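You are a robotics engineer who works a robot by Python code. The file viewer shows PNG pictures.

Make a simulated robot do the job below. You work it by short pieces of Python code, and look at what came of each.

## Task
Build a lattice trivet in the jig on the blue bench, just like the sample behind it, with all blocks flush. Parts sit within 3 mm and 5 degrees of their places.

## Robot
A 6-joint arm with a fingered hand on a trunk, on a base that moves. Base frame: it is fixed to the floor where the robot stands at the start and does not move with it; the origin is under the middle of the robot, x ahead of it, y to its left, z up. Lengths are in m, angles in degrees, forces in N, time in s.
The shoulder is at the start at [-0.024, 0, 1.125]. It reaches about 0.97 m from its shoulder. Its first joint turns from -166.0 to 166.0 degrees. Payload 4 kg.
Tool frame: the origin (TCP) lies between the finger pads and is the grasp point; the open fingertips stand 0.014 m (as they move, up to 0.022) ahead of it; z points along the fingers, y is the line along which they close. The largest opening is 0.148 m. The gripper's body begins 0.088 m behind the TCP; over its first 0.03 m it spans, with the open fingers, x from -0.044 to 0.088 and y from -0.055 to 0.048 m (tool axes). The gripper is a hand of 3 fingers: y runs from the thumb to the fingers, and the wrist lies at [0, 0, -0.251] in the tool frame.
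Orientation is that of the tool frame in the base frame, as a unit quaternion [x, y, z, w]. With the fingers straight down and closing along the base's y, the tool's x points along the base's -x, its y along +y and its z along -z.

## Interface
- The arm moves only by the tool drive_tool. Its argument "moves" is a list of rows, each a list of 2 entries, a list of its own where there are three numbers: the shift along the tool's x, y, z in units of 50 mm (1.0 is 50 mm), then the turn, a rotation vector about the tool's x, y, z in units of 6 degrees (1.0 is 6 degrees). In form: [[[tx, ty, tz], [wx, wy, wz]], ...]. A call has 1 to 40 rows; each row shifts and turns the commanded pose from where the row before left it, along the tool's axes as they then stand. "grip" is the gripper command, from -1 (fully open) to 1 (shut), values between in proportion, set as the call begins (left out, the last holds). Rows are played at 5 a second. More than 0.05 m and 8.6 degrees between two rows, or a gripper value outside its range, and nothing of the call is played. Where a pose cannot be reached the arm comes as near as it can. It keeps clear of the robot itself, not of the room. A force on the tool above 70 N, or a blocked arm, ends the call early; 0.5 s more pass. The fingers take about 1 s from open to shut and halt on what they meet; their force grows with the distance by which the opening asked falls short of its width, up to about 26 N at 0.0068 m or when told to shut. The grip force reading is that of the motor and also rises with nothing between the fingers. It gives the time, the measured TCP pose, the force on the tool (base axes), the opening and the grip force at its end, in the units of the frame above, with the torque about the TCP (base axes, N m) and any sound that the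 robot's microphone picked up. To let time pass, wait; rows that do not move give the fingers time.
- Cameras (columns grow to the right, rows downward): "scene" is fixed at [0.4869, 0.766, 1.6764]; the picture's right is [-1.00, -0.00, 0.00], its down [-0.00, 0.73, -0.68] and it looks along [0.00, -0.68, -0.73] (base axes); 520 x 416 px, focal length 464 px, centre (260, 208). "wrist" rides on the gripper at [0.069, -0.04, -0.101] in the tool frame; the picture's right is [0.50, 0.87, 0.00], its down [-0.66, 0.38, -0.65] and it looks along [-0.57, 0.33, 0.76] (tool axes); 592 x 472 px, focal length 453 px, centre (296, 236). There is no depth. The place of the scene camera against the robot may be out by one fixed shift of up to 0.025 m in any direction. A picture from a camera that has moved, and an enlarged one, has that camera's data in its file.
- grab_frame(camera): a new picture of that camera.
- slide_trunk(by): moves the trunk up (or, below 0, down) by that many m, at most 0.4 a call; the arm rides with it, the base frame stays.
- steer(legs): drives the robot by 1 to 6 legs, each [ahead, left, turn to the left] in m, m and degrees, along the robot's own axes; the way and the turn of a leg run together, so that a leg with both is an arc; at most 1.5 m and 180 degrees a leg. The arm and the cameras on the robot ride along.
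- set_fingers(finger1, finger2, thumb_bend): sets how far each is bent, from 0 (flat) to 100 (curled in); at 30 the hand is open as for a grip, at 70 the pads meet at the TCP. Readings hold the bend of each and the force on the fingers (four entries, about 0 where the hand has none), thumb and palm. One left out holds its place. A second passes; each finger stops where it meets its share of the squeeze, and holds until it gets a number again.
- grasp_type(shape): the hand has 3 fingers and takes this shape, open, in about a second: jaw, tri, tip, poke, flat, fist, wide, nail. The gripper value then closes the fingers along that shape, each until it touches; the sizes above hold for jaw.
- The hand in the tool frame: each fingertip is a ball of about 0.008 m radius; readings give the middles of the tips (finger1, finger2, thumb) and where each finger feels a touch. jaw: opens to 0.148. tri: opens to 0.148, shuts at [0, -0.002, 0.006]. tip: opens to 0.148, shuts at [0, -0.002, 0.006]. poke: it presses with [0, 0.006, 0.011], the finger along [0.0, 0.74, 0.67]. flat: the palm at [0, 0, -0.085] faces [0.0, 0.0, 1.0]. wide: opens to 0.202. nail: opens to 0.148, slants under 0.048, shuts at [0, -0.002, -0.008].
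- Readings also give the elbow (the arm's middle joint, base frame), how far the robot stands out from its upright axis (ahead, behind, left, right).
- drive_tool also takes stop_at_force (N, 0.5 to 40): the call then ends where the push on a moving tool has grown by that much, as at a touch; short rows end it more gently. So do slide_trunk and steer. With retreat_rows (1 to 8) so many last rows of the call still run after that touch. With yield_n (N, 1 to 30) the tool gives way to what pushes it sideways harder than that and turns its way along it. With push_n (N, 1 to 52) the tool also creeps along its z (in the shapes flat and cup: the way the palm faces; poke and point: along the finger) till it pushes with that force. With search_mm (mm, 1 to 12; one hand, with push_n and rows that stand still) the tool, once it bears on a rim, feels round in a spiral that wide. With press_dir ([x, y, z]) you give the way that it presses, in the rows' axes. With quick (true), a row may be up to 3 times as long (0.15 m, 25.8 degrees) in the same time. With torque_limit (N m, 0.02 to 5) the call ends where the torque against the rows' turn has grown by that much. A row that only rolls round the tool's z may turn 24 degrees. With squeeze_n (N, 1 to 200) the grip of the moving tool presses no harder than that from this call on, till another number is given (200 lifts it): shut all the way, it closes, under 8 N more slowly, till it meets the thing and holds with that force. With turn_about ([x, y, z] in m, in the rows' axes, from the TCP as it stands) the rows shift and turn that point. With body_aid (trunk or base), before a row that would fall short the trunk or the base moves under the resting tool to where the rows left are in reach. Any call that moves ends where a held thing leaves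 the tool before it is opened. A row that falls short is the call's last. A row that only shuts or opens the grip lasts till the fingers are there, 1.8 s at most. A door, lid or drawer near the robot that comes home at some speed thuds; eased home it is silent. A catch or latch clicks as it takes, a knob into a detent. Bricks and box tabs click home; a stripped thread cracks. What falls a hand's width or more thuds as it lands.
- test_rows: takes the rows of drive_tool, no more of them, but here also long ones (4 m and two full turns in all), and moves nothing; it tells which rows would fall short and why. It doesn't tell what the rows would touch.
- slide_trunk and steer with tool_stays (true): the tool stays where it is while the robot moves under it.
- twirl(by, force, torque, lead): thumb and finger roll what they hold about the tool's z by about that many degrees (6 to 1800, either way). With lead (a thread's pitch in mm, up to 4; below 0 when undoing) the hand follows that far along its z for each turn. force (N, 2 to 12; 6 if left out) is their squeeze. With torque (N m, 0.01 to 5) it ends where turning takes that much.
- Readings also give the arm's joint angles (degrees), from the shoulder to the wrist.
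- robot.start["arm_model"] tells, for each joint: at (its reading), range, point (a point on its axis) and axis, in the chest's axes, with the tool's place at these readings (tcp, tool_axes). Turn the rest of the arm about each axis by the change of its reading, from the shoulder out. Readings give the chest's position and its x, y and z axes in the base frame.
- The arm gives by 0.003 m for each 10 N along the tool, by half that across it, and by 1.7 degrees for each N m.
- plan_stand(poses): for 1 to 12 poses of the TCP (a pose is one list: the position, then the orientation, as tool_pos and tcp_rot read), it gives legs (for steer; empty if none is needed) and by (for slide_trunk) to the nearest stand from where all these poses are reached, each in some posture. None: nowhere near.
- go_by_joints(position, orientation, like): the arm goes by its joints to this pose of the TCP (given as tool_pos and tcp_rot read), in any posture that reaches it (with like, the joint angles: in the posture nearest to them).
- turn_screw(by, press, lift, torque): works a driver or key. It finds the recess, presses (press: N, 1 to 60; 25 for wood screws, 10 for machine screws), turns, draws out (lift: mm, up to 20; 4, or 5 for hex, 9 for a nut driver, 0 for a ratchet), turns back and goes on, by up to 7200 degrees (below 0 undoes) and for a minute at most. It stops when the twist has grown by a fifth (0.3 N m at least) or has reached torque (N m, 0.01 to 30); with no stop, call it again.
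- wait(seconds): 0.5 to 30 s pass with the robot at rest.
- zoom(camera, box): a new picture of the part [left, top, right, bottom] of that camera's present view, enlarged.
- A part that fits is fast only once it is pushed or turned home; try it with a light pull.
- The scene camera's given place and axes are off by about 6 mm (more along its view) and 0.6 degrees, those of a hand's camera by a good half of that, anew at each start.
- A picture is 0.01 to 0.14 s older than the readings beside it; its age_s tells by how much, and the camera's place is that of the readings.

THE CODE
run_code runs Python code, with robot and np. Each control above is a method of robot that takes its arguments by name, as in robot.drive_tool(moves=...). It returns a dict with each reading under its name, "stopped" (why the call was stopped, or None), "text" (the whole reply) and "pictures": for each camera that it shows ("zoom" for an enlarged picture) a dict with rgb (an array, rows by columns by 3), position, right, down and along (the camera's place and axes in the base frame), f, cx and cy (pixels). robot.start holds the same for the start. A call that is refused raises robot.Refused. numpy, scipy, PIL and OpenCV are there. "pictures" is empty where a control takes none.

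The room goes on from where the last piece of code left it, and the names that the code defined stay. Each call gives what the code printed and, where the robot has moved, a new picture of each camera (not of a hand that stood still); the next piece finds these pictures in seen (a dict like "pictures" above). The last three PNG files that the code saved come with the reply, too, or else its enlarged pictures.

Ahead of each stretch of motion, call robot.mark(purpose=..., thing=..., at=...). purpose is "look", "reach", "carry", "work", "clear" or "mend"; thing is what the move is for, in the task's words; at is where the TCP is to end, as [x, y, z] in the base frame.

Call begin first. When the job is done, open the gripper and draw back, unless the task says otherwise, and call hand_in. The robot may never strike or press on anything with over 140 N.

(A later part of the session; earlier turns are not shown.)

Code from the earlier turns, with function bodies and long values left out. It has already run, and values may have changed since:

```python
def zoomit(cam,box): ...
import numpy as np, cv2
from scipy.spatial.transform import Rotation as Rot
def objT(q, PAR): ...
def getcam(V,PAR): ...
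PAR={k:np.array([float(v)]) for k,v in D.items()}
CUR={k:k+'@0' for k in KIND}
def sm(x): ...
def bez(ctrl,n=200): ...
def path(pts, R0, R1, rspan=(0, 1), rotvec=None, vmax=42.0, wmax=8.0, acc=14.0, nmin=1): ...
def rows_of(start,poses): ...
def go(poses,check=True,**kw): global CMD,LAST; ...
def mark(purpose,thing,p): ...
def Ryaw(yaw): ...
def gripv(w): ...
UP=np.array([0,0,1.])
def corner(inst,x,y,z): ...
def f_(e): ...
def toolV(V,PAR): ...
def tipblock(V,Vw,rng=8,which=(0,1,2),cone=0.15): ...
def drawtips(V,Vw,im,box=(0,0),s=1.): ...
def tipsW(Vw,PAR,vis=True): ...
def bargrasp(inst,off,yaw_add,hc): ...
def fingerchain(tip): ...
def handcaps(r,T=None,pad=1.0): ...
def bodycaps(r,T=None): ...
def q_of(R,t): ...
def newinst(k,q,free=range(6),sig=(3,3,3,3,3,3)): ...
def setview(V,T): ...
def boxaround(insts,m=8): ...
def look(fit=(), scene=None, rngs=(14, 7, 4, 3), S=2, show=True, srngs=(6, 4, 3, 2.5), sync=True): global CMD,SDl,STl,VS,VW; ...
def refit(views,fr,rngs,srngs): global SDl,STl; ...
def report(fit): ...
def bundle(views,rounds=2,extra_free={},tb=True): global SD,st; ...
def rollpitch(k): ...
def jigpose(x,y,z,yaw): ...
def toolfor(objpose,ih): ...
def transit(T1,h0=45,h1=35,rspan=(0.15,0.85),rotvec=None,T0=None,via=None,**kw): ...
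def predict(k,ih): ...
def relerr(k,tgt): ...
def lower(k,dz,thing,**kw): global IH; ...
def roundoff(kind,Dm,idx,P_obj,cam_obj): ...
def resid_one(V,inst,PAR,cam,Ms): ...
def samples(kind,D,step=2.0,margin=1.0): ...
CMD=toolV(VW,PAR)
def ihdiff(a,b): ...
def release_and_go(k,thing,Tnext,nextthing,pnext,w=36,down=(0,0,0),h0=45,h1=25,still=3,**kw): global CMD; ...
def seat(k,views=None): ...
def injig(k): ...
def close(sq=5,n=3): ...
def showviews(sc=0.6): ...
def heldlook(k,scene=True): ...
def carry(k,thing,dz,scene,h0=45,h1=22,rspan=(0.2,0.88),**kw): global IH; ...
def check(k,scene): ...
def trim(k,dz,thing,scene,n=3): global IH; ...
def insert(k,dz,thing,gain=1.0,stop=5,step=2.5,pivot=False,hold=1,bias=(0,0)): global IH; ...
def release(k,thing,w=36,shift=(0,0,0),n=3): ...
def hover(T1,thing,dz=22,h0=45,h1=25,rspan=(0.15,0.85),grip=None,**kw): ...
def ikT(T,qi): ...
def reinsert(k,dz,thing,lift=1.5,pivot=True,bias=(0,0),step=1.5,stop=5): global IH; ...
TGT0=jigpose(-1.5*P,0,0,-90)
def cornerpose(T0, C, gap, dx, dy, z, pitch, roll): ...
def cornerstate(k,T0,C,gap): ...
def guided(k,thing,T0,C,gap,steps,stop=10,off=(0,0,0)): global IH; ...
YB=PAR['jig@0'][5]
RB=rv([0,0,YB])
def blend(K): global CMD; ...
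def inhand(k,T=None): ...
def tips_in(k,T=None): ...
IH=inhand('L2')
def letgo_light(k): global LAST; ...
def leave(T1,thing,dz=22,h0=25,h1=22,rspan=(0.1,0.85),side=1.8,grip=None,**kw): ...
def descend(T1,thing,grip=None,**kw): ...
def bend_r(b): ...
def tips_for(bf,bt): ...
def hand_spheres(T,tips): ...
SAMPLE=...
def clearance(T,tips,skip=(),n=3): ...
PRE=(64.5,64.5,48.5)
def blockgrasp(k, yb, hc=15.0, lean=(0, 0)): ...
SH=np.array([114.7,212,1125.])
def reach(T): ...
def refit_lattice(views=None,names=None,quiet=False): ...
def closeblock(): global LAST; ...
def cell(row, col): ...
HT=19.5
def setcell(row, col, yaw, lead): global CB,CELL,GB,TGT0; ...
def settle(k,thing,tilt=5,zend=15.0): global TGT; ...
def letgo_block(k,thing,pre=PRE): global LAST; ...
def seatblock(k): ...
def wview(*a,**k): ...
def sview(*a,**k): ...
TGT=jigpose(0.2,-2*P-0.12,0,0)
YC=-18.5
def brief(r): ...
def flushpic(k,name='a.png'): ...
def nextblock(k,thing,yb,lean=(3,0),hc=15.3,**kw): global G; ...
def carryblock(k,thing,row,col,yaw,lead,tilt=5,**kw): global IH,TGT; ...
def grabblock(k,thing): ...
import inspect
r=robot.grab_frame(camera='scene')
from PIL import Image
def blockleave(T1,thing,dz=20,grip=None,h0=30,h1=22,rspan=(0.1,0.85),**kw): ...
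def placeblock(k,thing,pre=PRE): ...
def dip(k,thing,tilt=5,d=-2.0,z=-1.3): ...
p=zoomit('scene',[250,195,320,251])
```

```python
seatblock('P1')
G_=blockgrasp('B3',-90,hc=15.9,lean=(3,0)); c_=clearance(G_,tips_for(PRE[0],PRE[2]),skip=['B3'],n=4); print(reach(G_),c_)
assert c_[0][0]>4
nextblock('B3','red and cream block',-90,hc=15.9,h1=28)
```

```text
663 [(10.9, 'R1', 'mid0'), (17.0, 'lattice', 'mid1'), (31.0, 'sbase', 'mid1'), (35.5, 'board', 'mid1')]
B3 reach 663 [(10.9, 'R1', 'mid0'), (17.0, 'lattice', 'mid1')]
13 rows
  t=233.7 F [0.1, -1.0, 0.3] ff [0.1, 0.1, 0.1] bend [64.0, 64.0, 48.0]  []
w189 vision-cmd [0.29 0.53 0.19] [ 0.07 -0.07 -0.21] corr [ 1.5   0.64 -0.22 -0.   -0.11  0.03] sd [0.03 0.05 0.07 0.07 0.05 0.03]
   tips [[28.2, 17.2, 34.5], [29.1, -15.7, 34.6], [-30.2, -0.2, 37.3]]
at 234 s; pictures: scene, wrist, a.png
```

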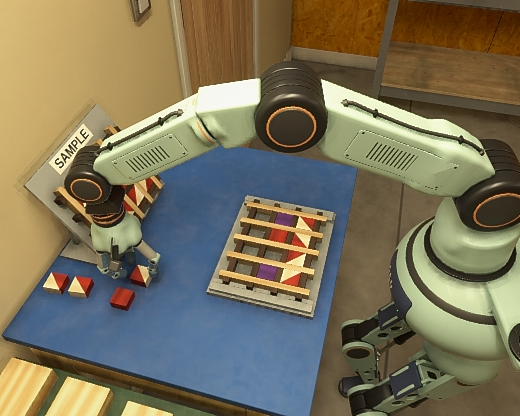

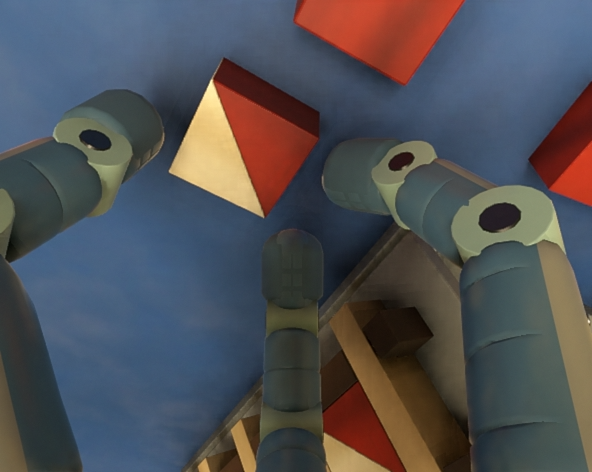

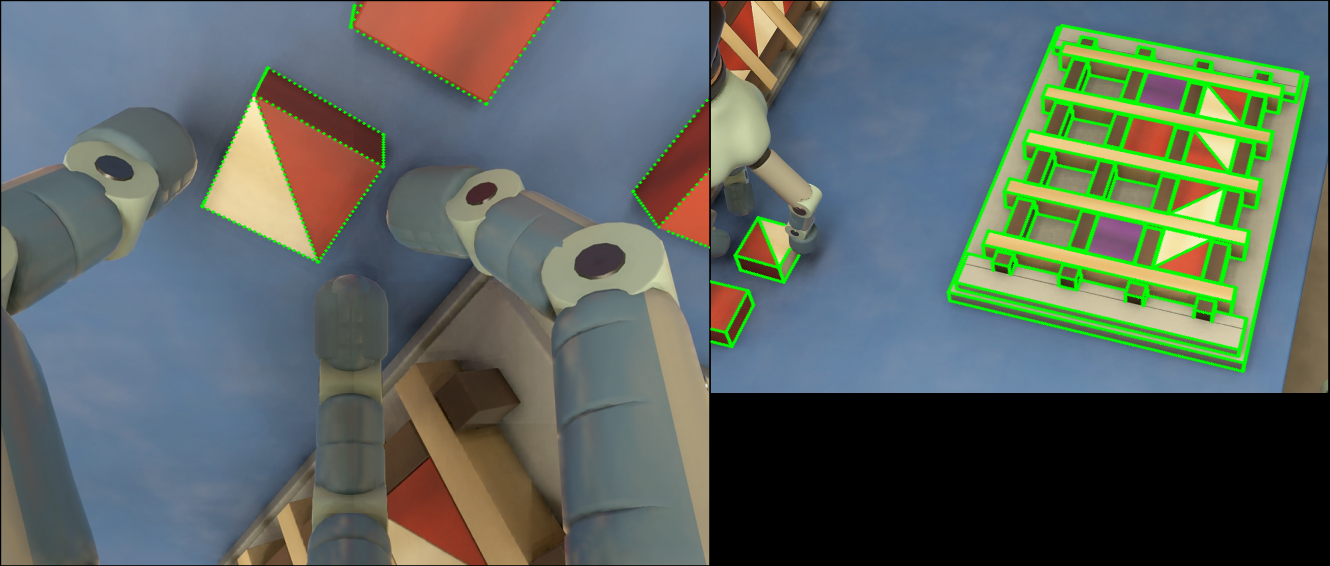

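```python
refit_lattice(views=[VS]); grabblock('B3','red and cream block')
```

```text
lattice {'D1': [25.52, -0.29, -90.03], 'D2': [75.47, 1.0, -90.0], 'D3': [-24.91, 0.99, -90.04], 'D4': [-75.11, 0.93, -89.95], 'L1': [0.27, 99.94, 0.03], 'L2': [0.25, 49.52, -179.95], 'L3': [0.29, -0.38, -179.87], 'L5': [0.38, -50.07, -0.02], 'L4': [0.32, -100.46, 0.04]}
4 rows
  t=234.7 F [-1.4, 1.2, -0.2] ff [0.0, 0.0, 0.1] bend [64.0, 64.0, 48.0]  []
  t=236.0 F [-0.1, 0.7, 2.2] ff [2.7, 2.2, 4.7] bend [68.0, 68.0, 55.0]  []
w191 vision-cmd [0.07 0.57 0.48] [ 0.13 -0.15 -0.26] corr [ 1.16  0.68  1.62 -0.01 -0.05  0.02] sd [0.06 0.07 0.13 0.08 0.06 0.04]
   B3@213 [748.28 219.77   0.1   -0.2   -0.41 -17.86] sd [0.09 0.12 0.18 0.17 0.23 0.12] {'w191': (136, 0.43, 0.93), 's192': (97, 0.18, 1.0)}
   moved [ 1.47 -0.73  0.1  -0.2  -0.41 -0.44] pitch(+x end up) 0.45 roll(+y side up) -0.06 tips [[24.1, 10.8, 16.1], [25.4, -10.4, 15.8], [-24.1, 1.0, 16.5]]
at 236 s; pictures: scene, wrist, a.png
```

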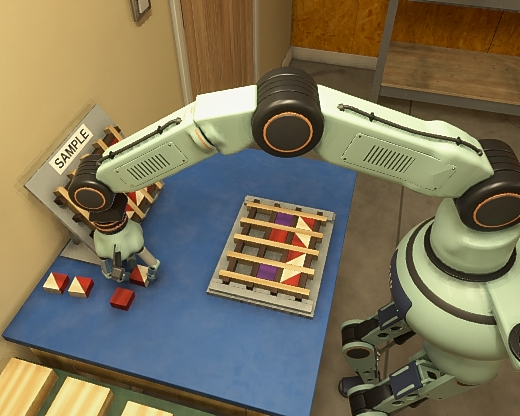

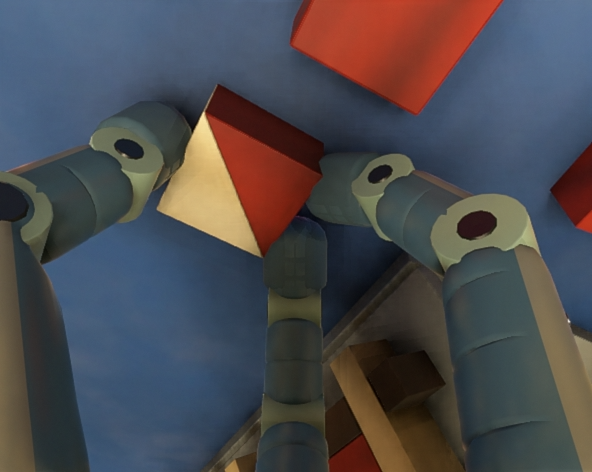

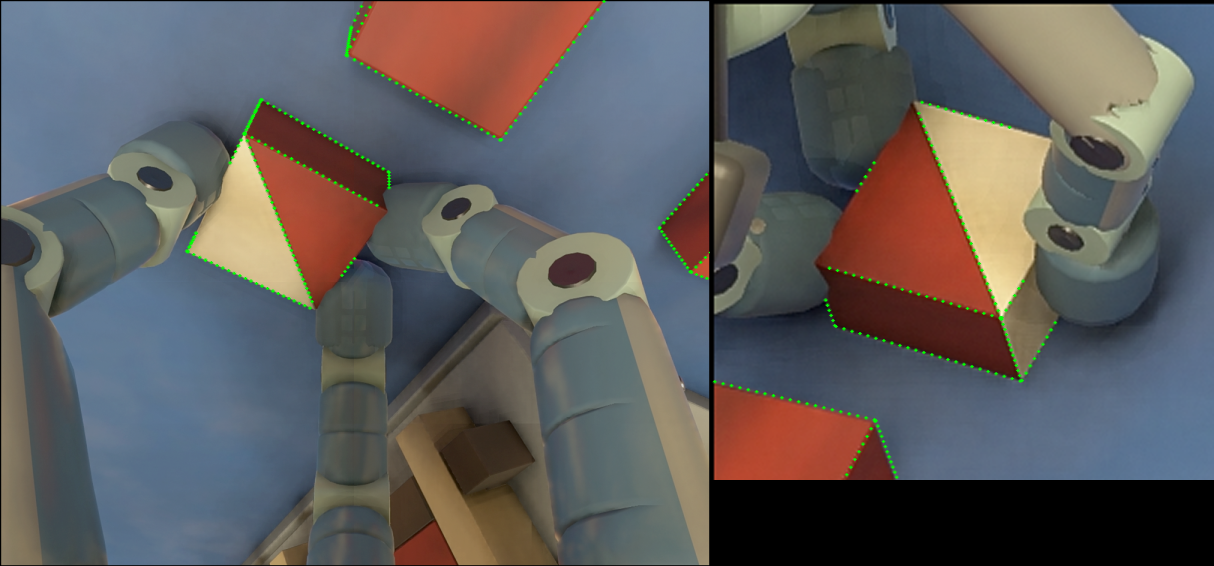

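```python
def carryblock(k,thing,row,col,yaw,lead,tilt=5,up=0.,**kw):
    global TGT,IH
    setcell(row,col,yaw,lead); TGT=cornerpose(TGT0,CB,GB,-1.8,-1.8,HT+4.8+up,tilt,tilt)
    IH=inhand(k); TH=toolfor(TGT,IH); print('reach',reach(TH),'turn',np.degrees(Rot.from_matrix(TH[1]@CMD[1].T).as_rotvec()).round(1))
    mark('carry',thing,toolfor((TGT0[0],TGT0[1]+UP*15.3),IH)[0])
    go(transit(TH,h0=kw.pop('h0',45),h1=kw.pop('h1',18),rspan=kw.pop('rspan',(0.12,0.9)),vmax=40,acc=10,**kw))
    check(k,[k,'jig']); refit_lattice(quiet=True); refit([VW,VS],{VW['name']:range(6),CUR[k]:range(6)},(4,3),(3,2.5)); setcell(*CELL); blend(0.75)
    s=cornerstate(k,TGT0,CB,GB); print('   tips',tips_in(k).tolist()); return s
s=carryblock('B3','red and cream block',0,0,0,(1,1),up=1.5,h0=50,h1=22)
```

```text
cell [50.51 74.76] play [0.5  0.74]
reach 480 turn [-3.1  6.6  2.5]
11 rows
  t=238.6 F [0.4, 0.4, 0.4] ff [2.5, 2.2, 4.7] bend [68.0, 68.0, 55.0]  []
w193 vision-cmd [ 0.37 -1.48  0.52] [-0.03  0.13  0.18] corr [ 0.52  0.11 -0.97  0.07  0.04 -0.05] sd [0.03 0.02 0.04 0.01 0.03 0.01]
   B3@214 [533.52 209.57  40.95  -3.21   5.87 -14.54] sd [0.08 0.11 0.14 0.17 0.25 0.14] {'w193': (129, 0.35, 0.96), 's194': (67, 0.4, 1.0)}
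   part-target in part axes: d [ 0.69 -1.15  0.39] roll,pitch,yaw [ 0.36 -0.19  0.72]
   in-hand change [0.31 0.03 0.11] [ 0.43 -0.29  0.54]
cell [50.48 74.8 ] play [0.53 0.77]
   corner dx,dy,z,pitch,roll,yaw [-1.29 -2.67 26.43  4.84  4.6   0.74]
   tips [[24.7, 11.6, 16.5], [25.3, -10.8, 15.9], [-24.1, 1.1, 16.7]]
at 239 s; pictures: scene, wrist, a.png
```

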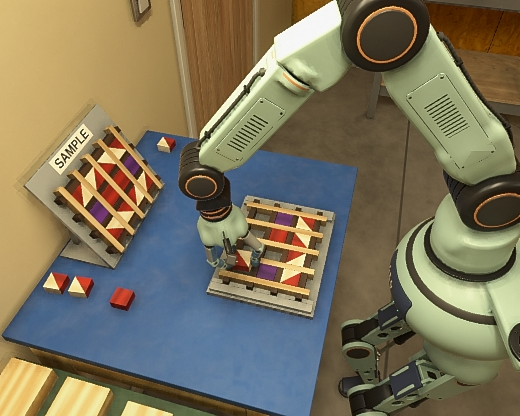

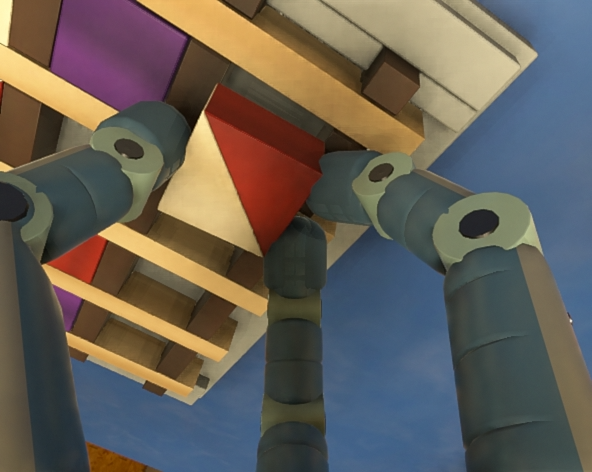

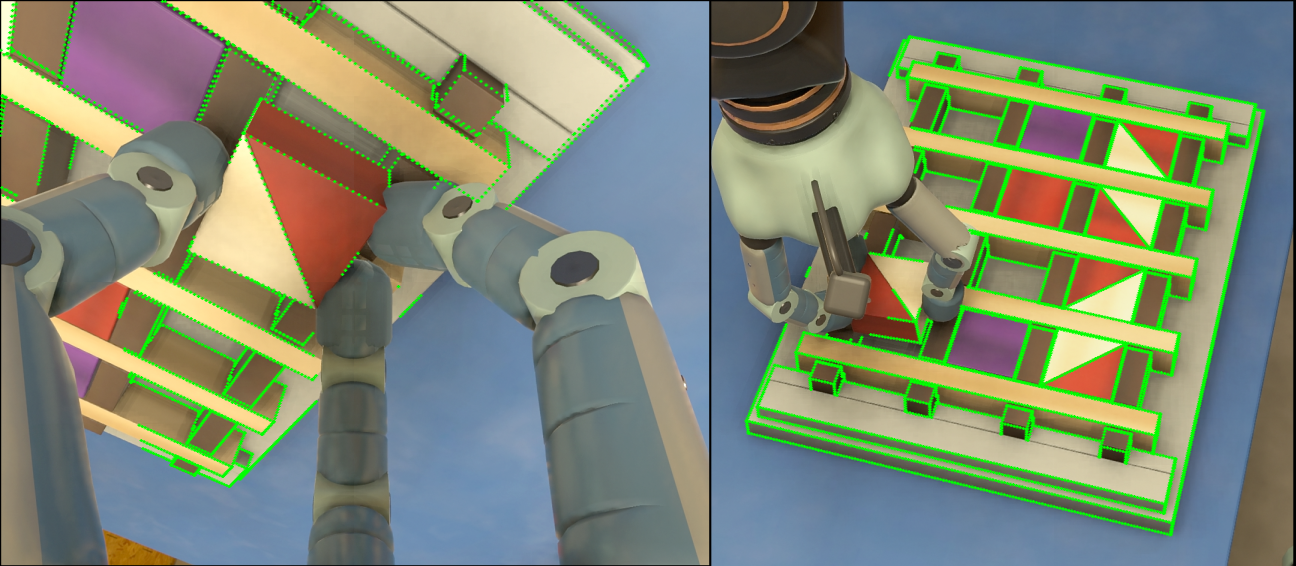

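```python
placeblock('B3','red and cream block')
```

```text
corner dx,dy,z,pitch,roll,yaw [-1.29 -2.67 26.43  4.84  4.6   0.74]
3 rows
  t=239.6 F [0.0, -0.7, -0.1] ff [2.4, 2.3, 4.6] bend [68.0, 68.0, 55.0]  []
w195 vision-cmd [-1.08 -0.25 -0.16] [-0.11 -0.2   0.2 ] corr [ 0.22  0.34  0.38  0.01 -0.06  0.03] sd [0.03 0.02 0.04 0.01 0.03 0.01]
   B3@224 [531.77 210.38  32.64  -3.55   6.17 -15.17] sd [0.08 0.11 0.13 0.17 0.25 0.14] {'w195': (129, 0.35, 0.97), 's196': (69, 0.13, 1.0)}
   part-target in part axes: d [-0.48 -0.09 -8.  ] roll,pitch,yaw [-0.05  0.02  0.08]
   in-hand change [-0.03 -0.07  0.07] [ 0.03  0.26 -0.09]
   corner dx,dy,z,pitch,roll,yaw [-3.   -2.63 17.89  5.03  5.04  0.08]
   zend 15.0
   corner dx,dy,z,pitch,roll,yaw [-3.   -2.63 17.89  5.03  5.04  0.08]
5 rows
  t=241.0 F [0.0, 0.4, -0.1] ff [2.7, 2.1, 5.0] bend [68.0, 68.0, 55.0]  []
w197 vision-cmd [-0.13 -1.04  0.1 ] [-0.05 -0.08 -0.1 ] corr [ 1.31  0.59 -0.61  0.05 -0.    0.06] sd [0.03 0.02 0.04 0.01 0.04 0.01]
   B3@225 [534.72 210.31  26.11  -0.54  -0.53 -15.39] sd [0.09 0.21 0.22 0.26 0.29 0.17] {'w197': (102, 0.6, 0.93), 's198': (32, 0.44, 0.81)}
   part-target in part axes: d [ 0.55 -1.04 -0.48] roll,pitch,yaw [-0.38 -0.65 -0.13]
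   in-hand change [-0.44  0.23  0.54] [-0.35 -0.57 -0.03]
   corner dx,dy,z,pitch,roll,yaw [ 0.07 -1.85 14.61 -0.65  0.38 -0.13]
  t=242.2 F [0.2, -0.1, 0.7] ff [1.1, 0.0, 0.1] bend [64.0, 64.0, 48.0]  []
w199 vision-cmd [ 0.01 -0.71  0.17] [-0.07 -0.08 -0.04] corr [ 1.37  0.46 -0.83  0.03 -0.04  0.07] sd [0.03 0.02 0.04 0.01 0.04 0.01]
   B3@226 [533.52 211.45  12.01  -2.15   0.89 -15.59] sd [0.12 0.19 0.2  0.25 0.37 0.15] {'w199': (123, 0.61, 0.86), 's200': (44, 0.48, 0.8)}
   part-target in part axes: d [-0.9  -0.25  0.42] roll,pitch,yaw [-2.31  0.28 -0.34]
at 242 s; pictures: scene, wrist, a.png
```

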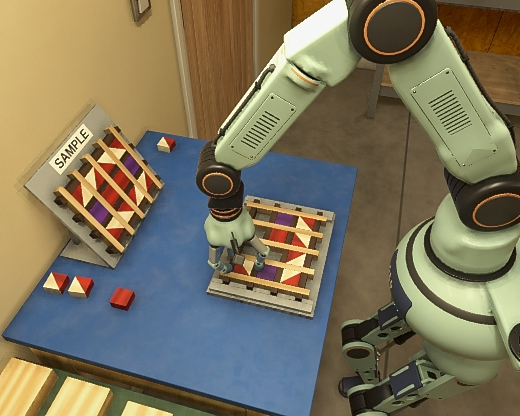

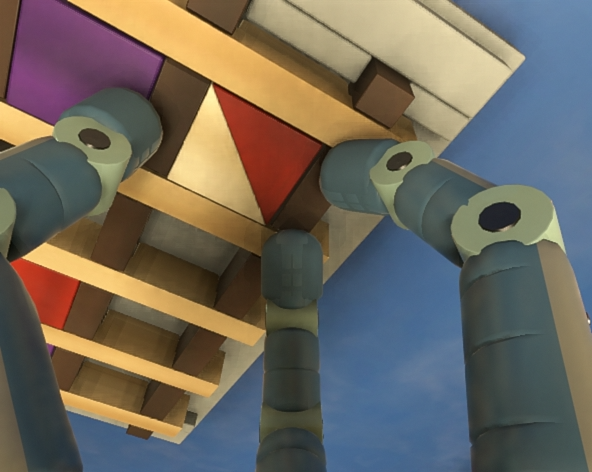

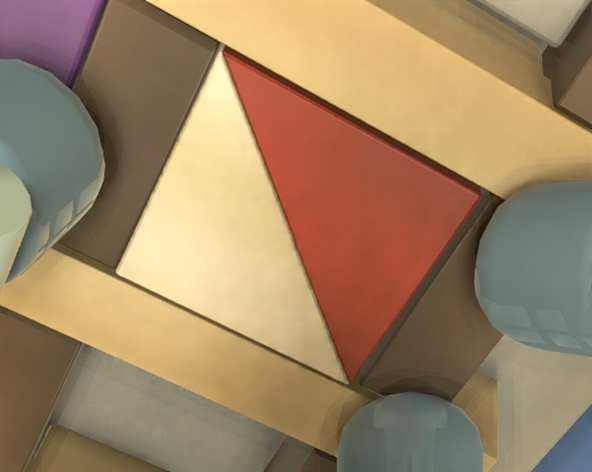

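```python
G_=blockgrasp('R1',-90,hc=15.9,lean=(3,0)); c_=clearance(G_,tips_for(PRE[0],PRE[2]),skip=['R1'],n=4); print(reach(G_),c_)
assert c_[0][0]>4
nextblock('R1','red block',-90,hc=15.9,h1=28)
```

```text
694 [(33.8, 'B2', 'mid0'), (33.9, 'board', 'prox1'), (38.5, 'sbase', 'mid1'), (39.0, 'lattice', 'prox1')]
R1 reach 694 [(33.8, 'B2', 'mid0'), (33.9, 'board', 'prox1')]
11 rows
  t=244.8 F [-0.3, -0.2, -0.8] ff [0.1, 0.0, 0.0] bend [64.0, 64.0, 48.0]  []
w201 vision-cmd [ 0.79  0.42 -1.87] [0.06 0.22 0.04] corr [ 1.08  1.02  0.67 -0.01  0.02  0.07] sd [0.04 0.07 0.1  0.09 0.07 0.04]
   tips [[28.3, 18.2, 32.5], [29.0, -16.6, 32.9], [-29.9, 1.0, 35.7]]
at 245 s; pictures: scene, wrist, a.png
```

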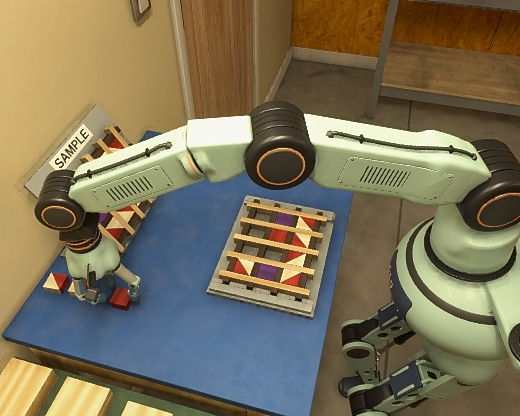

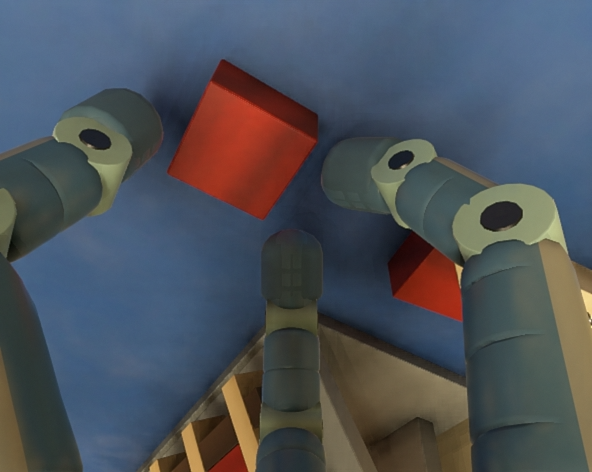

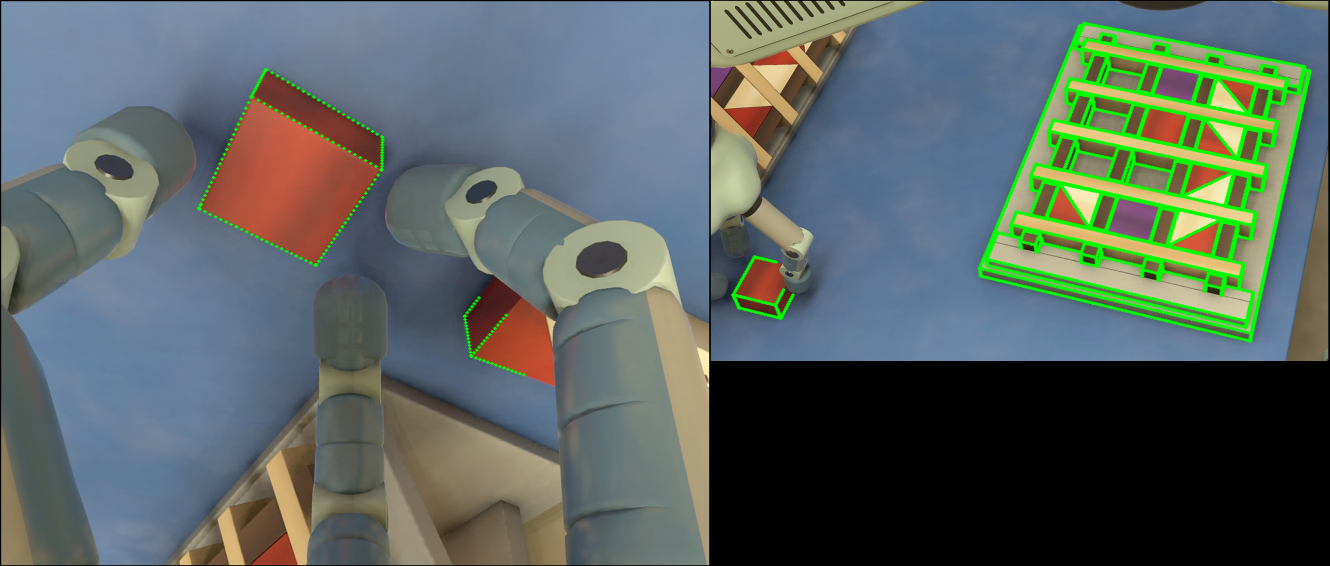

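```python
refit_lattice(views=[VS]); grabblock('R1','red block')
```

```text
lattice {'D1': [25.2, -0.27, -90.0], 'D2': [75.55, 1.04, -90.01], 'D3': [-24.96, 1.02, -90.08], 'D4': [-75.12, 0.95, -89.95], 'L1': [0.21, 100.03, 0.03], 'L2': [0.26, 49.46, 179.98], 'L3': [0.27, -0.37, -179.86], 'L5': [0.34, -50.14, -0.06], 'L4': [0.3, -100.45, 0.06]}
4 rows
  t=246.0 F [-0.6, 0.0, -0.3] ff [0.0, 0.1, 0.0] bend [64.0, 64.0, 48.0]  []
  t=247.2 F [0.6, 0.1, 1.5] ff [2.2, 2.1, 4.0] bend [68.0, 68.0, 54.0]  []
w203 vision-cmd [ 0.45  0.19 -0.25] [ 0.12  0.18 -0.04] corr [ 1.4   0.94  0.72 -0.04 -0.05 -0.01] sd [0.16 0.22 0.28 0.1  0.09 0.06]
   R1@236 [777.71 275.11  -0.01  -0.13  -0.53 -14.76] sd [0.18 0.26 0.35 0.34 0.31 0.18] {'w203': (99, 0.19, 1.0), 's204': (59, 0.21, 1.0)}
   moved [ 1.67 -0.56 -0.01 -0.13 -0.53  0.01] pitch(+x end up) 0.55 roll(+y side up) 0.00 tips [[24.4, 10.4, 15.3], [23.8, -10.2, 15.1], [-24.0, 0.7, 15.5]]
at 247 s; pictures: scene, wrist, a.png
```

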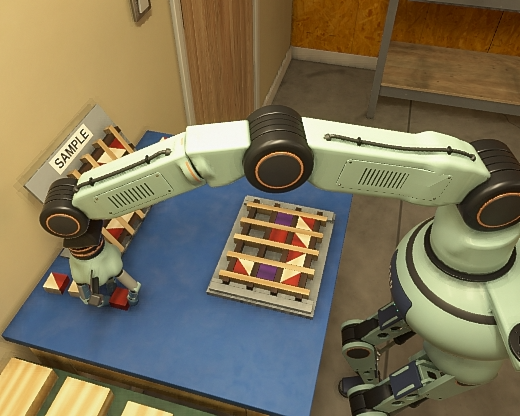

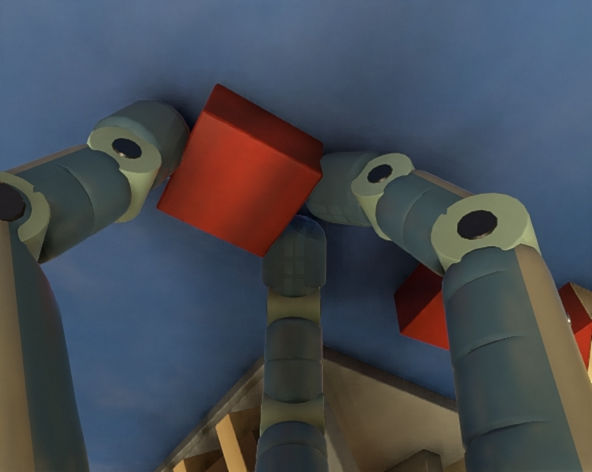

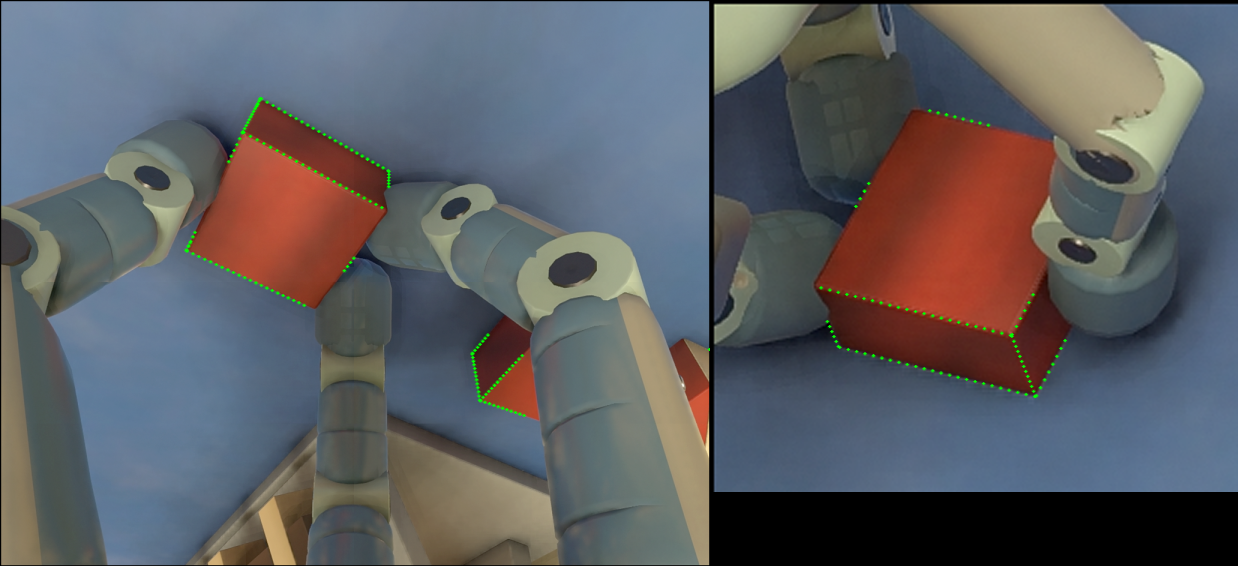

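```python
s=carryblock('R1','red block',1,1,0,(1,1),up=1.0,h0=50,h1=22)
```

```text
cell [ 0.14 24.54] play [0.6  0.46]
reach 421 turn [-3.4  6.7 -0.5]
14 rows
  t=250.5 F [0.2, 0.1, -0.3] ff [1.9, 2.0, 3.8] bend [68.0, 68.0, 54.0]  []
w205 vision-cmd [-3.62 -0.72 -0.25] [ 0.   -0.22 -0.23] corr [ 0.26 -0.79  0.21  0.04 -0.05  0.04] sd [0.03 0.02 0.03 0.01 0.02 0.01]
   R1@237 [467.85 174.73  39.    -2.8    5.09 -15.1 ] sd [0.1  0.15 0.17 0.38 0.33 0.19] {'w205': (97, 0.41, 0.92), 's206': (48, 0.25, 0.98)}
   part-target in part axes: d [-3.09 -1.39 -1.43] roll,pitch,yaw [ 0.95 -0.82  0.16]
   in-hand change [0.11 0.15 0.68] [ 0.88 -0.64  0.39]
cell [ 0.12 24.54] play [0.64 0.5 ]
   corner dx,dy,z,pitch,roll,yaw [-5.   -3.18 24.95  4.07  3.98  0.19]
   tips [[24.9, 12.3, 14.9], [23.8, -10.3, 15.6], [-23.9, 0.9, 16.5]]
at 250 s; pictures: scene, wrist, a.png
```

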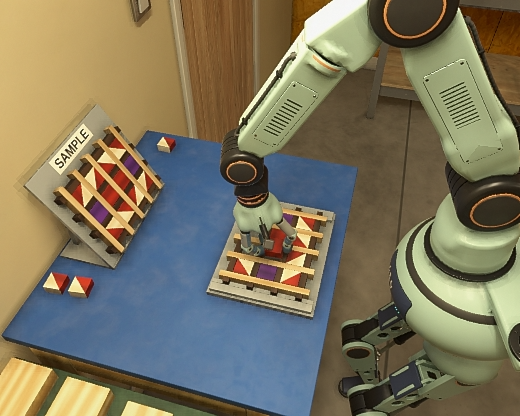

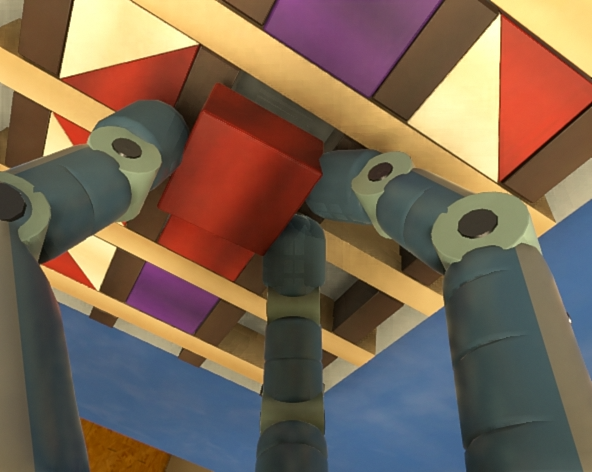

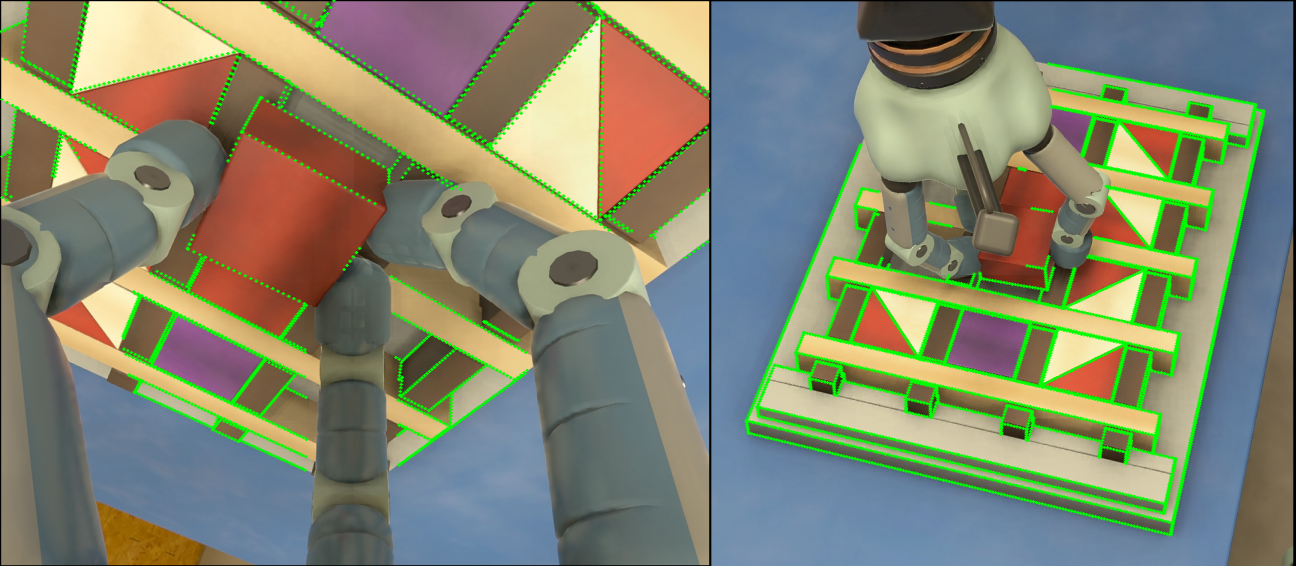

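```python
placeblock('R1','red block')
```

```text
corner dx,dy,z,pitch,roll,yaw [-5.   -3.18 24.95  4.07  3.98  0.19]
3 rows
  t=251.4 F [-0.8, -0.1, -0.3] ff [2.0, 2.0, 3.8] bend [68.0, 68.0, 54.0]  []
w207 vision-cmd [0.44 0.3  0.16] [-0.07  0.18  0.18] corr [ 0.65 -0.13  0.23  0.08 -0.13  0.09] sd [0.02 0.02 0.03 0.01 0.02 0.01]
   R1@247 [471.42 175.37  32.98  -3.5    6.36 -15.09] sd [0.1  0.15 0.16 0.38 0.32 0.19] {'w207': (95, 0.39, 0.96), 's208': (45, 0.37, 0.98)}
   part-target in part axes: d [ 0.69  0.68 -6.99] roll,pitch,yaw [-0.05  0.21  0.17]
   in-hand change [-0.07 -0.01  0.18] [ 0.08  0.08 -0.01]
   corner dx,dy,z,pitch,roll,yaw [-1.8  -1.73 18.17  5.22  5.04  0.16]
   zend 16.0
   corner dx,dy,z,pitch,roll,yaw [-1.8  -1.73 18.17  5.22  5.04  0.16]
5 rows
  t=252.9 F [0.4, -0.8, -0.6] ff [1.9, 2.1, 4.1] bend [68.0, 68.0, 54.0]  []
w209 vision-cmd [0.71 0.95 0.66] [ 0.13 -0.21  0.31] corr [-0.46  0.63  0.13  0.12 -0.24  0.12] sd [0.03 0.03 0.04 0.02 0.02 0.01]
   R1@248 [472.81 177.5   29.38  -0.93   1.58 -15.18] sd [0.1  0.24 0.24 0.38 0.34 0.22] {'w209': (76, 0.51, 0.99), 's210': (37, 0.88, 0.92)}
   poor: {('w209', 'L2@243'): (42, 4.76, 0.26), ('s210', 'D1@238'): (77, 2.26, 0.43), ('s210', 'L2@243'): (179, 2.98, 0.37)}
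   part-target in part axes: d [-0.17  1.28  1.79] roll,pitch,yaw [-1.31  1.27  0.07]
   in-hand change [ 0.04 -1.05 -1.1 ] [-1.49  1.44 -0.23]
   corner dx,dy,z,pitch,roll,yaw [-0.85  0.8  16.97  1.27  1.31  0.07]
  t=254.2 F [-0.2, -0.2, -0.4] ff [0.0, 0.0, 0.0] bend [64.0, 64.0, 48.0]  []
w211 vision-cmd [0.46 0.39 0.26] [-0.03 -0.02  0.1 ] corr [-0.27  0.57  0.02  0.05 -0.18  0.1 ] sd [0.02 0.02 0.04 0.02 0.02 0.01]
   R1@249 [472.44 175.86  12.36  -1.51   0.25 -15.25] sd [0.13 0.21 0.22 0.37 0.43 0.18] {'w211': (89, 0.18, 0.99), 's212': (42, 0.87, 1.0)}
   poor: {('w211', 'L2@243'): (56, 1.6, 0.57), ('s212', 'D1@238'): (84, 2.13, 0.48), ('s212', 'L2@243'): (195, 2.98, 0.33)}
   part-target in part axes: d [-0.1  -0.41  0.77] roll,pitch,yaw [-1.53 -0.15  0.01]
at 254 s; pictures: scene, wrist, a.png
```

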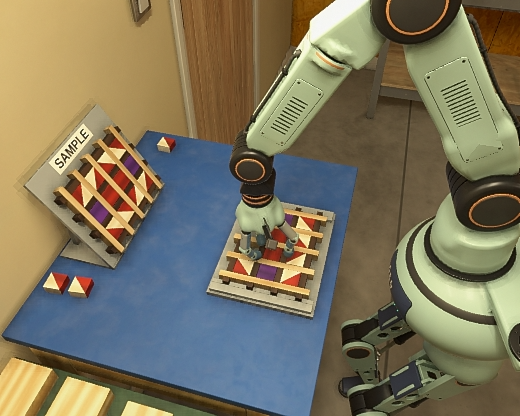

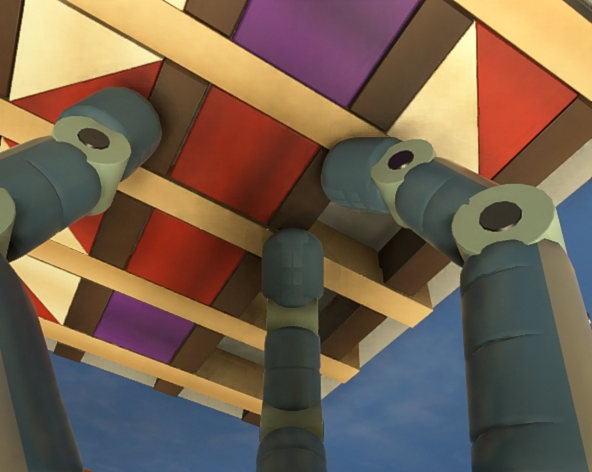

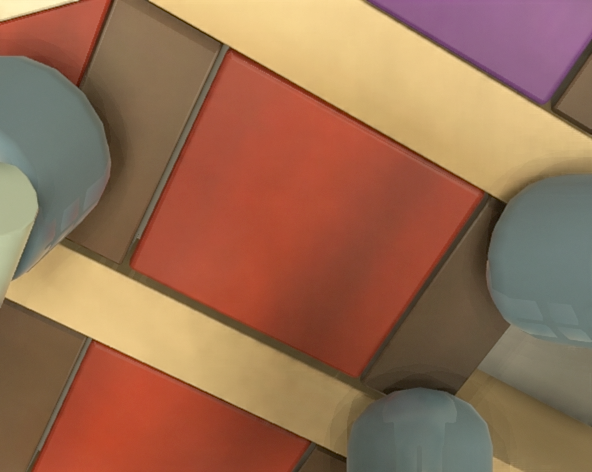

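```python
print([ (s[0]) for s in SAMPLE], SH, RB.round(3), YB)
def tob(p): return (RB.T@np.r_[p[:2],0])[:2]
print('SH bench',tob(SH))
SH_old=SH.copy()
def reachS(T,S): w=T[0]-T[1][:,2]*251; return round(float(np.linalg.norm(w-S)))
SB=SH+np.array([89,12,0]); print('SB bench',tob(SB))
def lowest(T,tips):
    S=hand_spheres(T,tips); j=np.argmin([s[0][2]-s[1] for s in S]); return round(S[j][0][2]-S[j][1]-PAR[CUR['B1']][2]-0,1),S[j][2]
print(PAR[CUR['B1']], objT(PAR[CUR['B1']],PAR)[1])
for k,opts,skips in (('B1',[(0,(3,0)),(0,(3,6)),(0,(3,-6)),(0,(3,9)),(0,(3,-9)),(0,(3,12)),(0,(3,-12))],(['B1'],['B1','B2'])),('B2',[(0,(3,0)),(-90,(3,0)),(-90,(1,0)),(-180,(3,0))],(['B2'],['B1','B2'])),('B6',[(0,(3,0)),(0,(3,5)),(0,(3,-5)),(-90,(3,0)),(-90,(1,0))],(['B6'],))):
    for sk in skips:
        for yb,lean in opts:
            G_=blockgrasp(k,yb,hc=15.6,lean=lean); print(k,sk,yb,lean,reachS(G_,SB),clearance(G_,tips_for(PRE[0],PRE[2]),skip=sk,n=4))
```

```text
['board', 'lattice', 'sbase', 'wall'] [ 114.7  212.  1125. ] [[ 0.965  0.263  0.   ]
 [-0.263  0.965 -0.   ]
 [-0.     0.     1.   ]] -15.255154273004642
SH bench [ 54.8774 234.7095]
SB bench [137.5839 269.7042]
[ 919.6643  238.76      0.        0.        0.     -190.8803] [919.6643 238.76   859.5105]
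B1 ['B1'] 0 (3, 0) 723 [(-15.0, 'wall', 'housing'), (12.2, 'B2', 'tip0'), (31.2, 'sbase', 'tip2'), (39.8, 'board', 'prox2')]
B1 ['B1'] 0 (3, 6) 749 [(-42.0, 'wall', 'housing'), (13.4, 'B2', 'tip0'), (31.2, 'sbase', 'tip2'), (43.7, 'board', 'prox2')]
B1 ['B1'] 0 (3, -6) 698 [(-3.0, 'wall', 'prox1'), (10.9, 'B2', 'mid0'), (31.2, 'sbase', 'tip2'), (36.2, 'board', 'prox2')]
B1 ['B1'] 0 (3, 9) 762 [(-55.5, 'wall', 'housing'), (14.0, 'B2', 'tip0'), (31.2, 'sbase', 'tip2'), (42.1, 'board', 'cam')]
B1 ['B1'] 0 (3, -9) 685 [(-0.5, 'wall', 'prox1'), (10.0, 'B2', 'mid0'), (31.2, 'sbase', 'tip2'), (34.5, 'board', 'prox2')]
B1 ['B1'] 0 (3, 12) 775 [(-60.0, 'wall', 'housing'), (14.4, 'B2', 'tip0'), (31.2, 'sbase', 'tip2'), (40.0, 'board', 'cam')]
B1 ['B1'] 0 (3, -12) 672 [(2.2, 'wall', 'prox1'), (9.3, 'B2', 'mid0'), (31.2, 'sbase', 'tip2'), (33.0, 'board', 'prox2')]
B1 ['B1', 'B2'] 0 (3, 0) 723 [(-15.0, 'wall', 'housing'), (31.2, 'sbase', 'tip2'), (39.8, 'board', 'prox2'), (55.2, 'lattice', 'cam')]
B1 ['B1', 'B2'] 0 (3, 6) 749 [(-42.0, 'wall', 'housing'), (31.2, 'sbase', 'tip2'), (43.7, 'board', 'prox2'), (53.9, 'lattice', 'cam')]
B1 ['B1', 'B2'] 0 (3, -6) 698 [(-3.0, 'wall', 'prox1'), (31.2, 'sbase', 'tip2'), (36.2, 'board', 'prox2'), (56.7, 'lattice', 'cam')]
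B1 ['B1', 'B2'] 0 (3, 9) 762 [(-55.5, 'wall', 'housing'), (31.2, 'sbase', 'tip2'), (42.1, 'board', 'cam'), (53.3, 'lattice', 'cam')]
B1 ['B1', 'B2'] 0 (3, -9) 685 [(-0.5, 'wall', 'prox1'), (31.2, 'sbase', 'tip2'), (34.5, 'board', 'prox2'), (57.3, 'lattice', 'cam')]
B1 ['B1', 'B2'] 0 (3, 12) 775 [(-60.0, 'wall', 'housing'), (31.2, 'sbase', 'tip2'), (40.0, 'board', 'cam'), (52.9, 'lattice', 'cam')]
B1 ['B1', 'B2'] 0 (3, -12) 672 [(2.2, 'wall', 'prox1'), (31.2, 'sbase', 'tip2'), (33.0, 'board', 'prox2'), (56.4, 'lattice', 'prox2')]
B2 ['B2'] 0 (3, 0) 670 [(12.6, 'B1', 'tip1'), (15.9, 'board', 'prox2'), (26.5, 'sbase', 'tip2'), (38.2, 'lattice', 'prox2')]
B2 ['B2'] -90 (3, 0) 695 [(-2.8, 'B1', 'tip1'), (4.4, 'wall', 'housing'), (17.9, 'board', 'palm'), (36.4, 'sbase', 'mid1')]
B2 ['B2'] -90 (1, 0) 686 [(-2.7, 'B1', 'tip1'), (13.4, 'wall', 'housing'), (18.0, 'board', 'palm'), (37.0, 'sbase', 'mid1')]
B2 ['B2'] -180 (3, 0) 658 [(-1.6, 'board', 'palm'), (7.2, 'wall', 'cam'), (10.3, 'B1', 'tip0'), (12.6, 'lattice', 'palm')]
B2 ['B1', 'B2'] 0 (3, 0) 670 [(15.9, 'board', 'prox2'), (26.5, 'sbase', 'tip2'), (38.2, 'lattice', 'prox2'), (40.2, 'wall', 'housing')]
B2 ['B1', 'B2'] -90 (3, 0) 695 [(4.4, 'wall', 'housing'), (17.9, 'board', 'palm'), (36.4, 'sbase', 'mid1'), (39.3, 'lattice', 'palm')]
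B2 ['B1', 'B2'] -90 (1, 0) 686 [(13.4, 'wall', 'housing'), (18.0, 'board', 'palm'), (37.0, 'sbase', 'mid1'), (38.9, 'lattice', 'palm')]
B2 ['B1', 'B2'] -180 (3, 0) 658 [(-1.6, 'board', 'palm'), (7.2, 'wall', 'cam'), (12.6, 'lattice', 'palm'), (24.4, 'sbase', 'mid1')]
B6 ['B6'] 0 (3, 0) 690 [(22.3, 'wall', 'housing'), (60.5, 'board', 'palm'), (72.4, 'lattice', 'palm'), (89.1, 'sbase', 'mid0')]
B6 ['B6'] 0 (3, 5) 712 [(-0.3, 'wall', 'housing'), (59.8, 'board', 'palm'), (72.8, 'lattice', 'palm'), (90.2, 'sbase', 'mid0')]
B6 ['B6'] 0 (3, -5) 669 [(31.6, 'wall', 'prox1'), (61.6, 'board', 'palm'), (72.6, 'lattice', 'palm'), (87.6, 'sbase', 'prox0')]
B6 ['B6'] -90 (3, 0) 731 [(-8.3, 'wall', 'housing'), (49.9, 'board', 'cam'), (56.0, 'lattice', 'cam'), (95.4, 'sbase', 'prox0')]
B6 ['B6'] -90 (1, 0) 722 [(0.7, 'wall', 'housing'), (51.4, 'board', 'cam'), (56.5, 'lattice', 'cam'), (96.1, 'sbase', 'prox0')]
at 254 s; pictures: none, as the robot has not moved
```

```python
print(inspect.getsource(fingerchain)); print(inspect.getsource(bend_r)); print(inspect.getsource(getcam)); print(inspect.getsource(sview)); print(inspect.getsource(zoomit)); print(YC)
for j in robot.start['arm_model']['joints'] if isinstance(robot.start['arm_model'],dict) and 'joints' in robot.start['arm_model'] else [robot.start['arm_model']]: print(j)
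p1=zoomit('scene',[230,30,370,142]); p2=zoomit('scene',[0,250,110,338]); p3=zoomit('scene',[110,90,220,178])
g=lambda p:(255*(p['rgb']/255.)**0.8).astype(np.uint8)
Image.fromarray(np.hstack([g(p1),g(p2),g(p3)])).save('a.png')
```

```text
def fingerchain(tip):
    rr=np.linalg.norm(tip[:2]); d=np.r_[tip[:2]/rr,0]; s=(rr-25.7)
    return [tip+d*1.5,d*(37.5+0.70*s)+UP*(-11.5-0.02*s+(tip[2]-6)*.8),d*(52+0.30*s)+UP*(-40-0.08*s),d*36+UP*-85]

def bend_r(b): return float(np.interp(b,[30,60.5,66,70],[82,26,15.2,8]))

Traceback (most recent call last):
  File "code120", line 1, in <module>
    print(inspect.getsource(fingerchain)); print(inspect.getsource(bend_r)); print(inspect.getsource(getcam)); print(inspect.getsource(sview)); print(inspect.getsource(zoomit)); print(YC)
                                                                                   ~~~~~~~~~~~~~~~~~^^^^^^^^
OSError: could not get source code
at 254 s; pictures: none, as the robot has not moved
```

```python
print(YC); print(robot.start['arm_model'])
p1=zoomit('scene',[230,30,370,142]); p2=zoomit('scene',[0,250,110,338]); p3=zoomit('scene',[110,90,220,178])
g=lambda p:(255*(p['rgb']/255.)**0.8).astype(np.uint8)
Image.fromarray(np.hstack([g(p1),g(p2),g(p3)])).save('a.png')
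print({k:v for k,v in p1.items() if k!='rgb'}); print({k:(v if k not in('rgb','img','meas','gray','lab') else '..') for k,v in VS.items() if not isinstance(v,np.ndarray) or v.size<20}.keys())
print(getcam(VS,PAR)); print([k for k in PAR if '@' not in k and not k.startswith(('w','s'))], PAR.get('scene'))
```

```text
-18.5
{'at': [-49.5, 0.15, 0.0, 99.61, -5.98, 75.35, -39.21], 'range': [[-164.0, 164.0], [-84.0, 118.0], [0.0, 0.0], [2.0, 147.0], [-164.0, 164.0], [-115.0, 115.0], [-172.0, 172.0]], 'point': [[0.03, 0.0, -0.1675], [0.03, 0.0, 0.0], [0.0302, 0.0002, 0.1123], [0.0553, 0.0296, 0.3743], [0.1303, 0.1174, 0.393], [0.2807, 0.2935, 0.3532], [0.29, 0.2935, 0.2838]], 'axis': [[0.0, 0.0, -1.0], [-0.7604, 0.6495, 0.0], [0.0, 0.0, 0.0], [-0.7604, 0.6495, 0.0], [0.6401, 0.7494, -0.1694], [-0.7677, 0.6325, -0.1027], [0.1327, 0.0002, -0.9912]], 'slides': [False, False, False, False, False, False, False], 'tcp': [0.314, 0.2936, 0.1048], 'tool_axes': [[-0.9912, 0.0005, -0.1327], [0.0005, 1.0, 0.0002], [0.1327, 0.0002, -0.9912]]}
{'position': array([0.4869, 0.766 , 1.6764]), 'right': array([-1.    , -0.0006,  0.    ]), 'down': array([-0.0005,  0.7336, -0.6795]), 'along': array([ 0.0004, -0.6795, -0.7336]), 'f': 1722.6, 'cx': 111.4, 'cy': 661.1, 'age_s': 0.095}
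dict_keys(['name', 'type', 'pic', 'R0', 'insts', 'caps', 'r', 'skip', 'meas'])
(array([ 496.7997,  774.2406, 1676.603 ]), array([[-1.    , -0.0003,  0.0035],
       [-0.0026,  0.7334, -0.6798],
       [-0.0023, -0.6798, -0.7333]]), np.float64(2781.6320857511264), 378.0, 132.0)
['h', 'p', 'c', 'Ld', 'Ll', 'nd', 'nl', 'hn', 'b', 'hb', 'bp', 'hbp', 'jt', 'jh', 'jX', 'jY', 'jx', 'ji', 'jo', 'jtooth', 'js', 'zt', 'mount', 'fs', 'fw', 'rho', 'tipoff', 'rj', 'rp'] [ 9.8997  8.2406  0.203   0.0243 -0.1764  0.0071]
at 254 s; pictures: a.png
```

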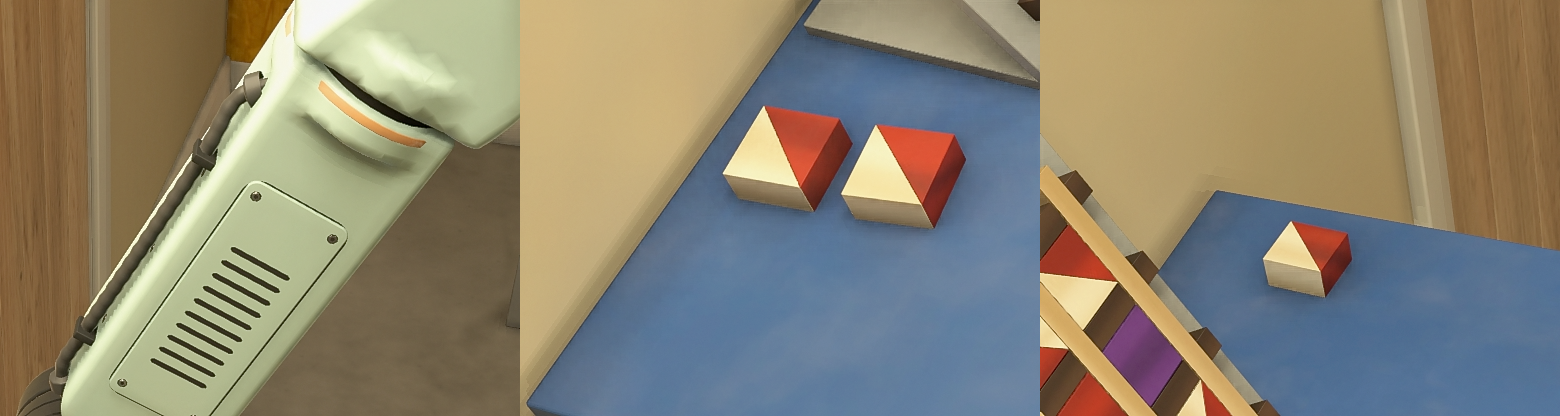

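```python
im=r['pictures']['scene']['rgb'] if 'scene' in r.get('pictures',{}) else robot.start['pictures']['scene']['rgb']
c=Image.fromarray((255*(im/255.)**0.7).astype(np.uint8)).crop((240,35,320,145)).resize((800,1100),Image.BICUBIC); c.save('a.png')
print(SAMPLE[3]); print(robot.start['pictures']['scene']['f'],PAR['fs'])
```

```text
('wall', array([[ 0.9648,  0.2631,  0.    ],
       [-0.2631,  0.9648, -0.    ],
       [-0.    ,  0.    ,  1.    ]]), array([0., 0., 0.]), array([[ 867.,  900., -500., 1500.,    0., 2500.]]))
463.8 [-0.0004]
at 254 s; pictures: a.png
```

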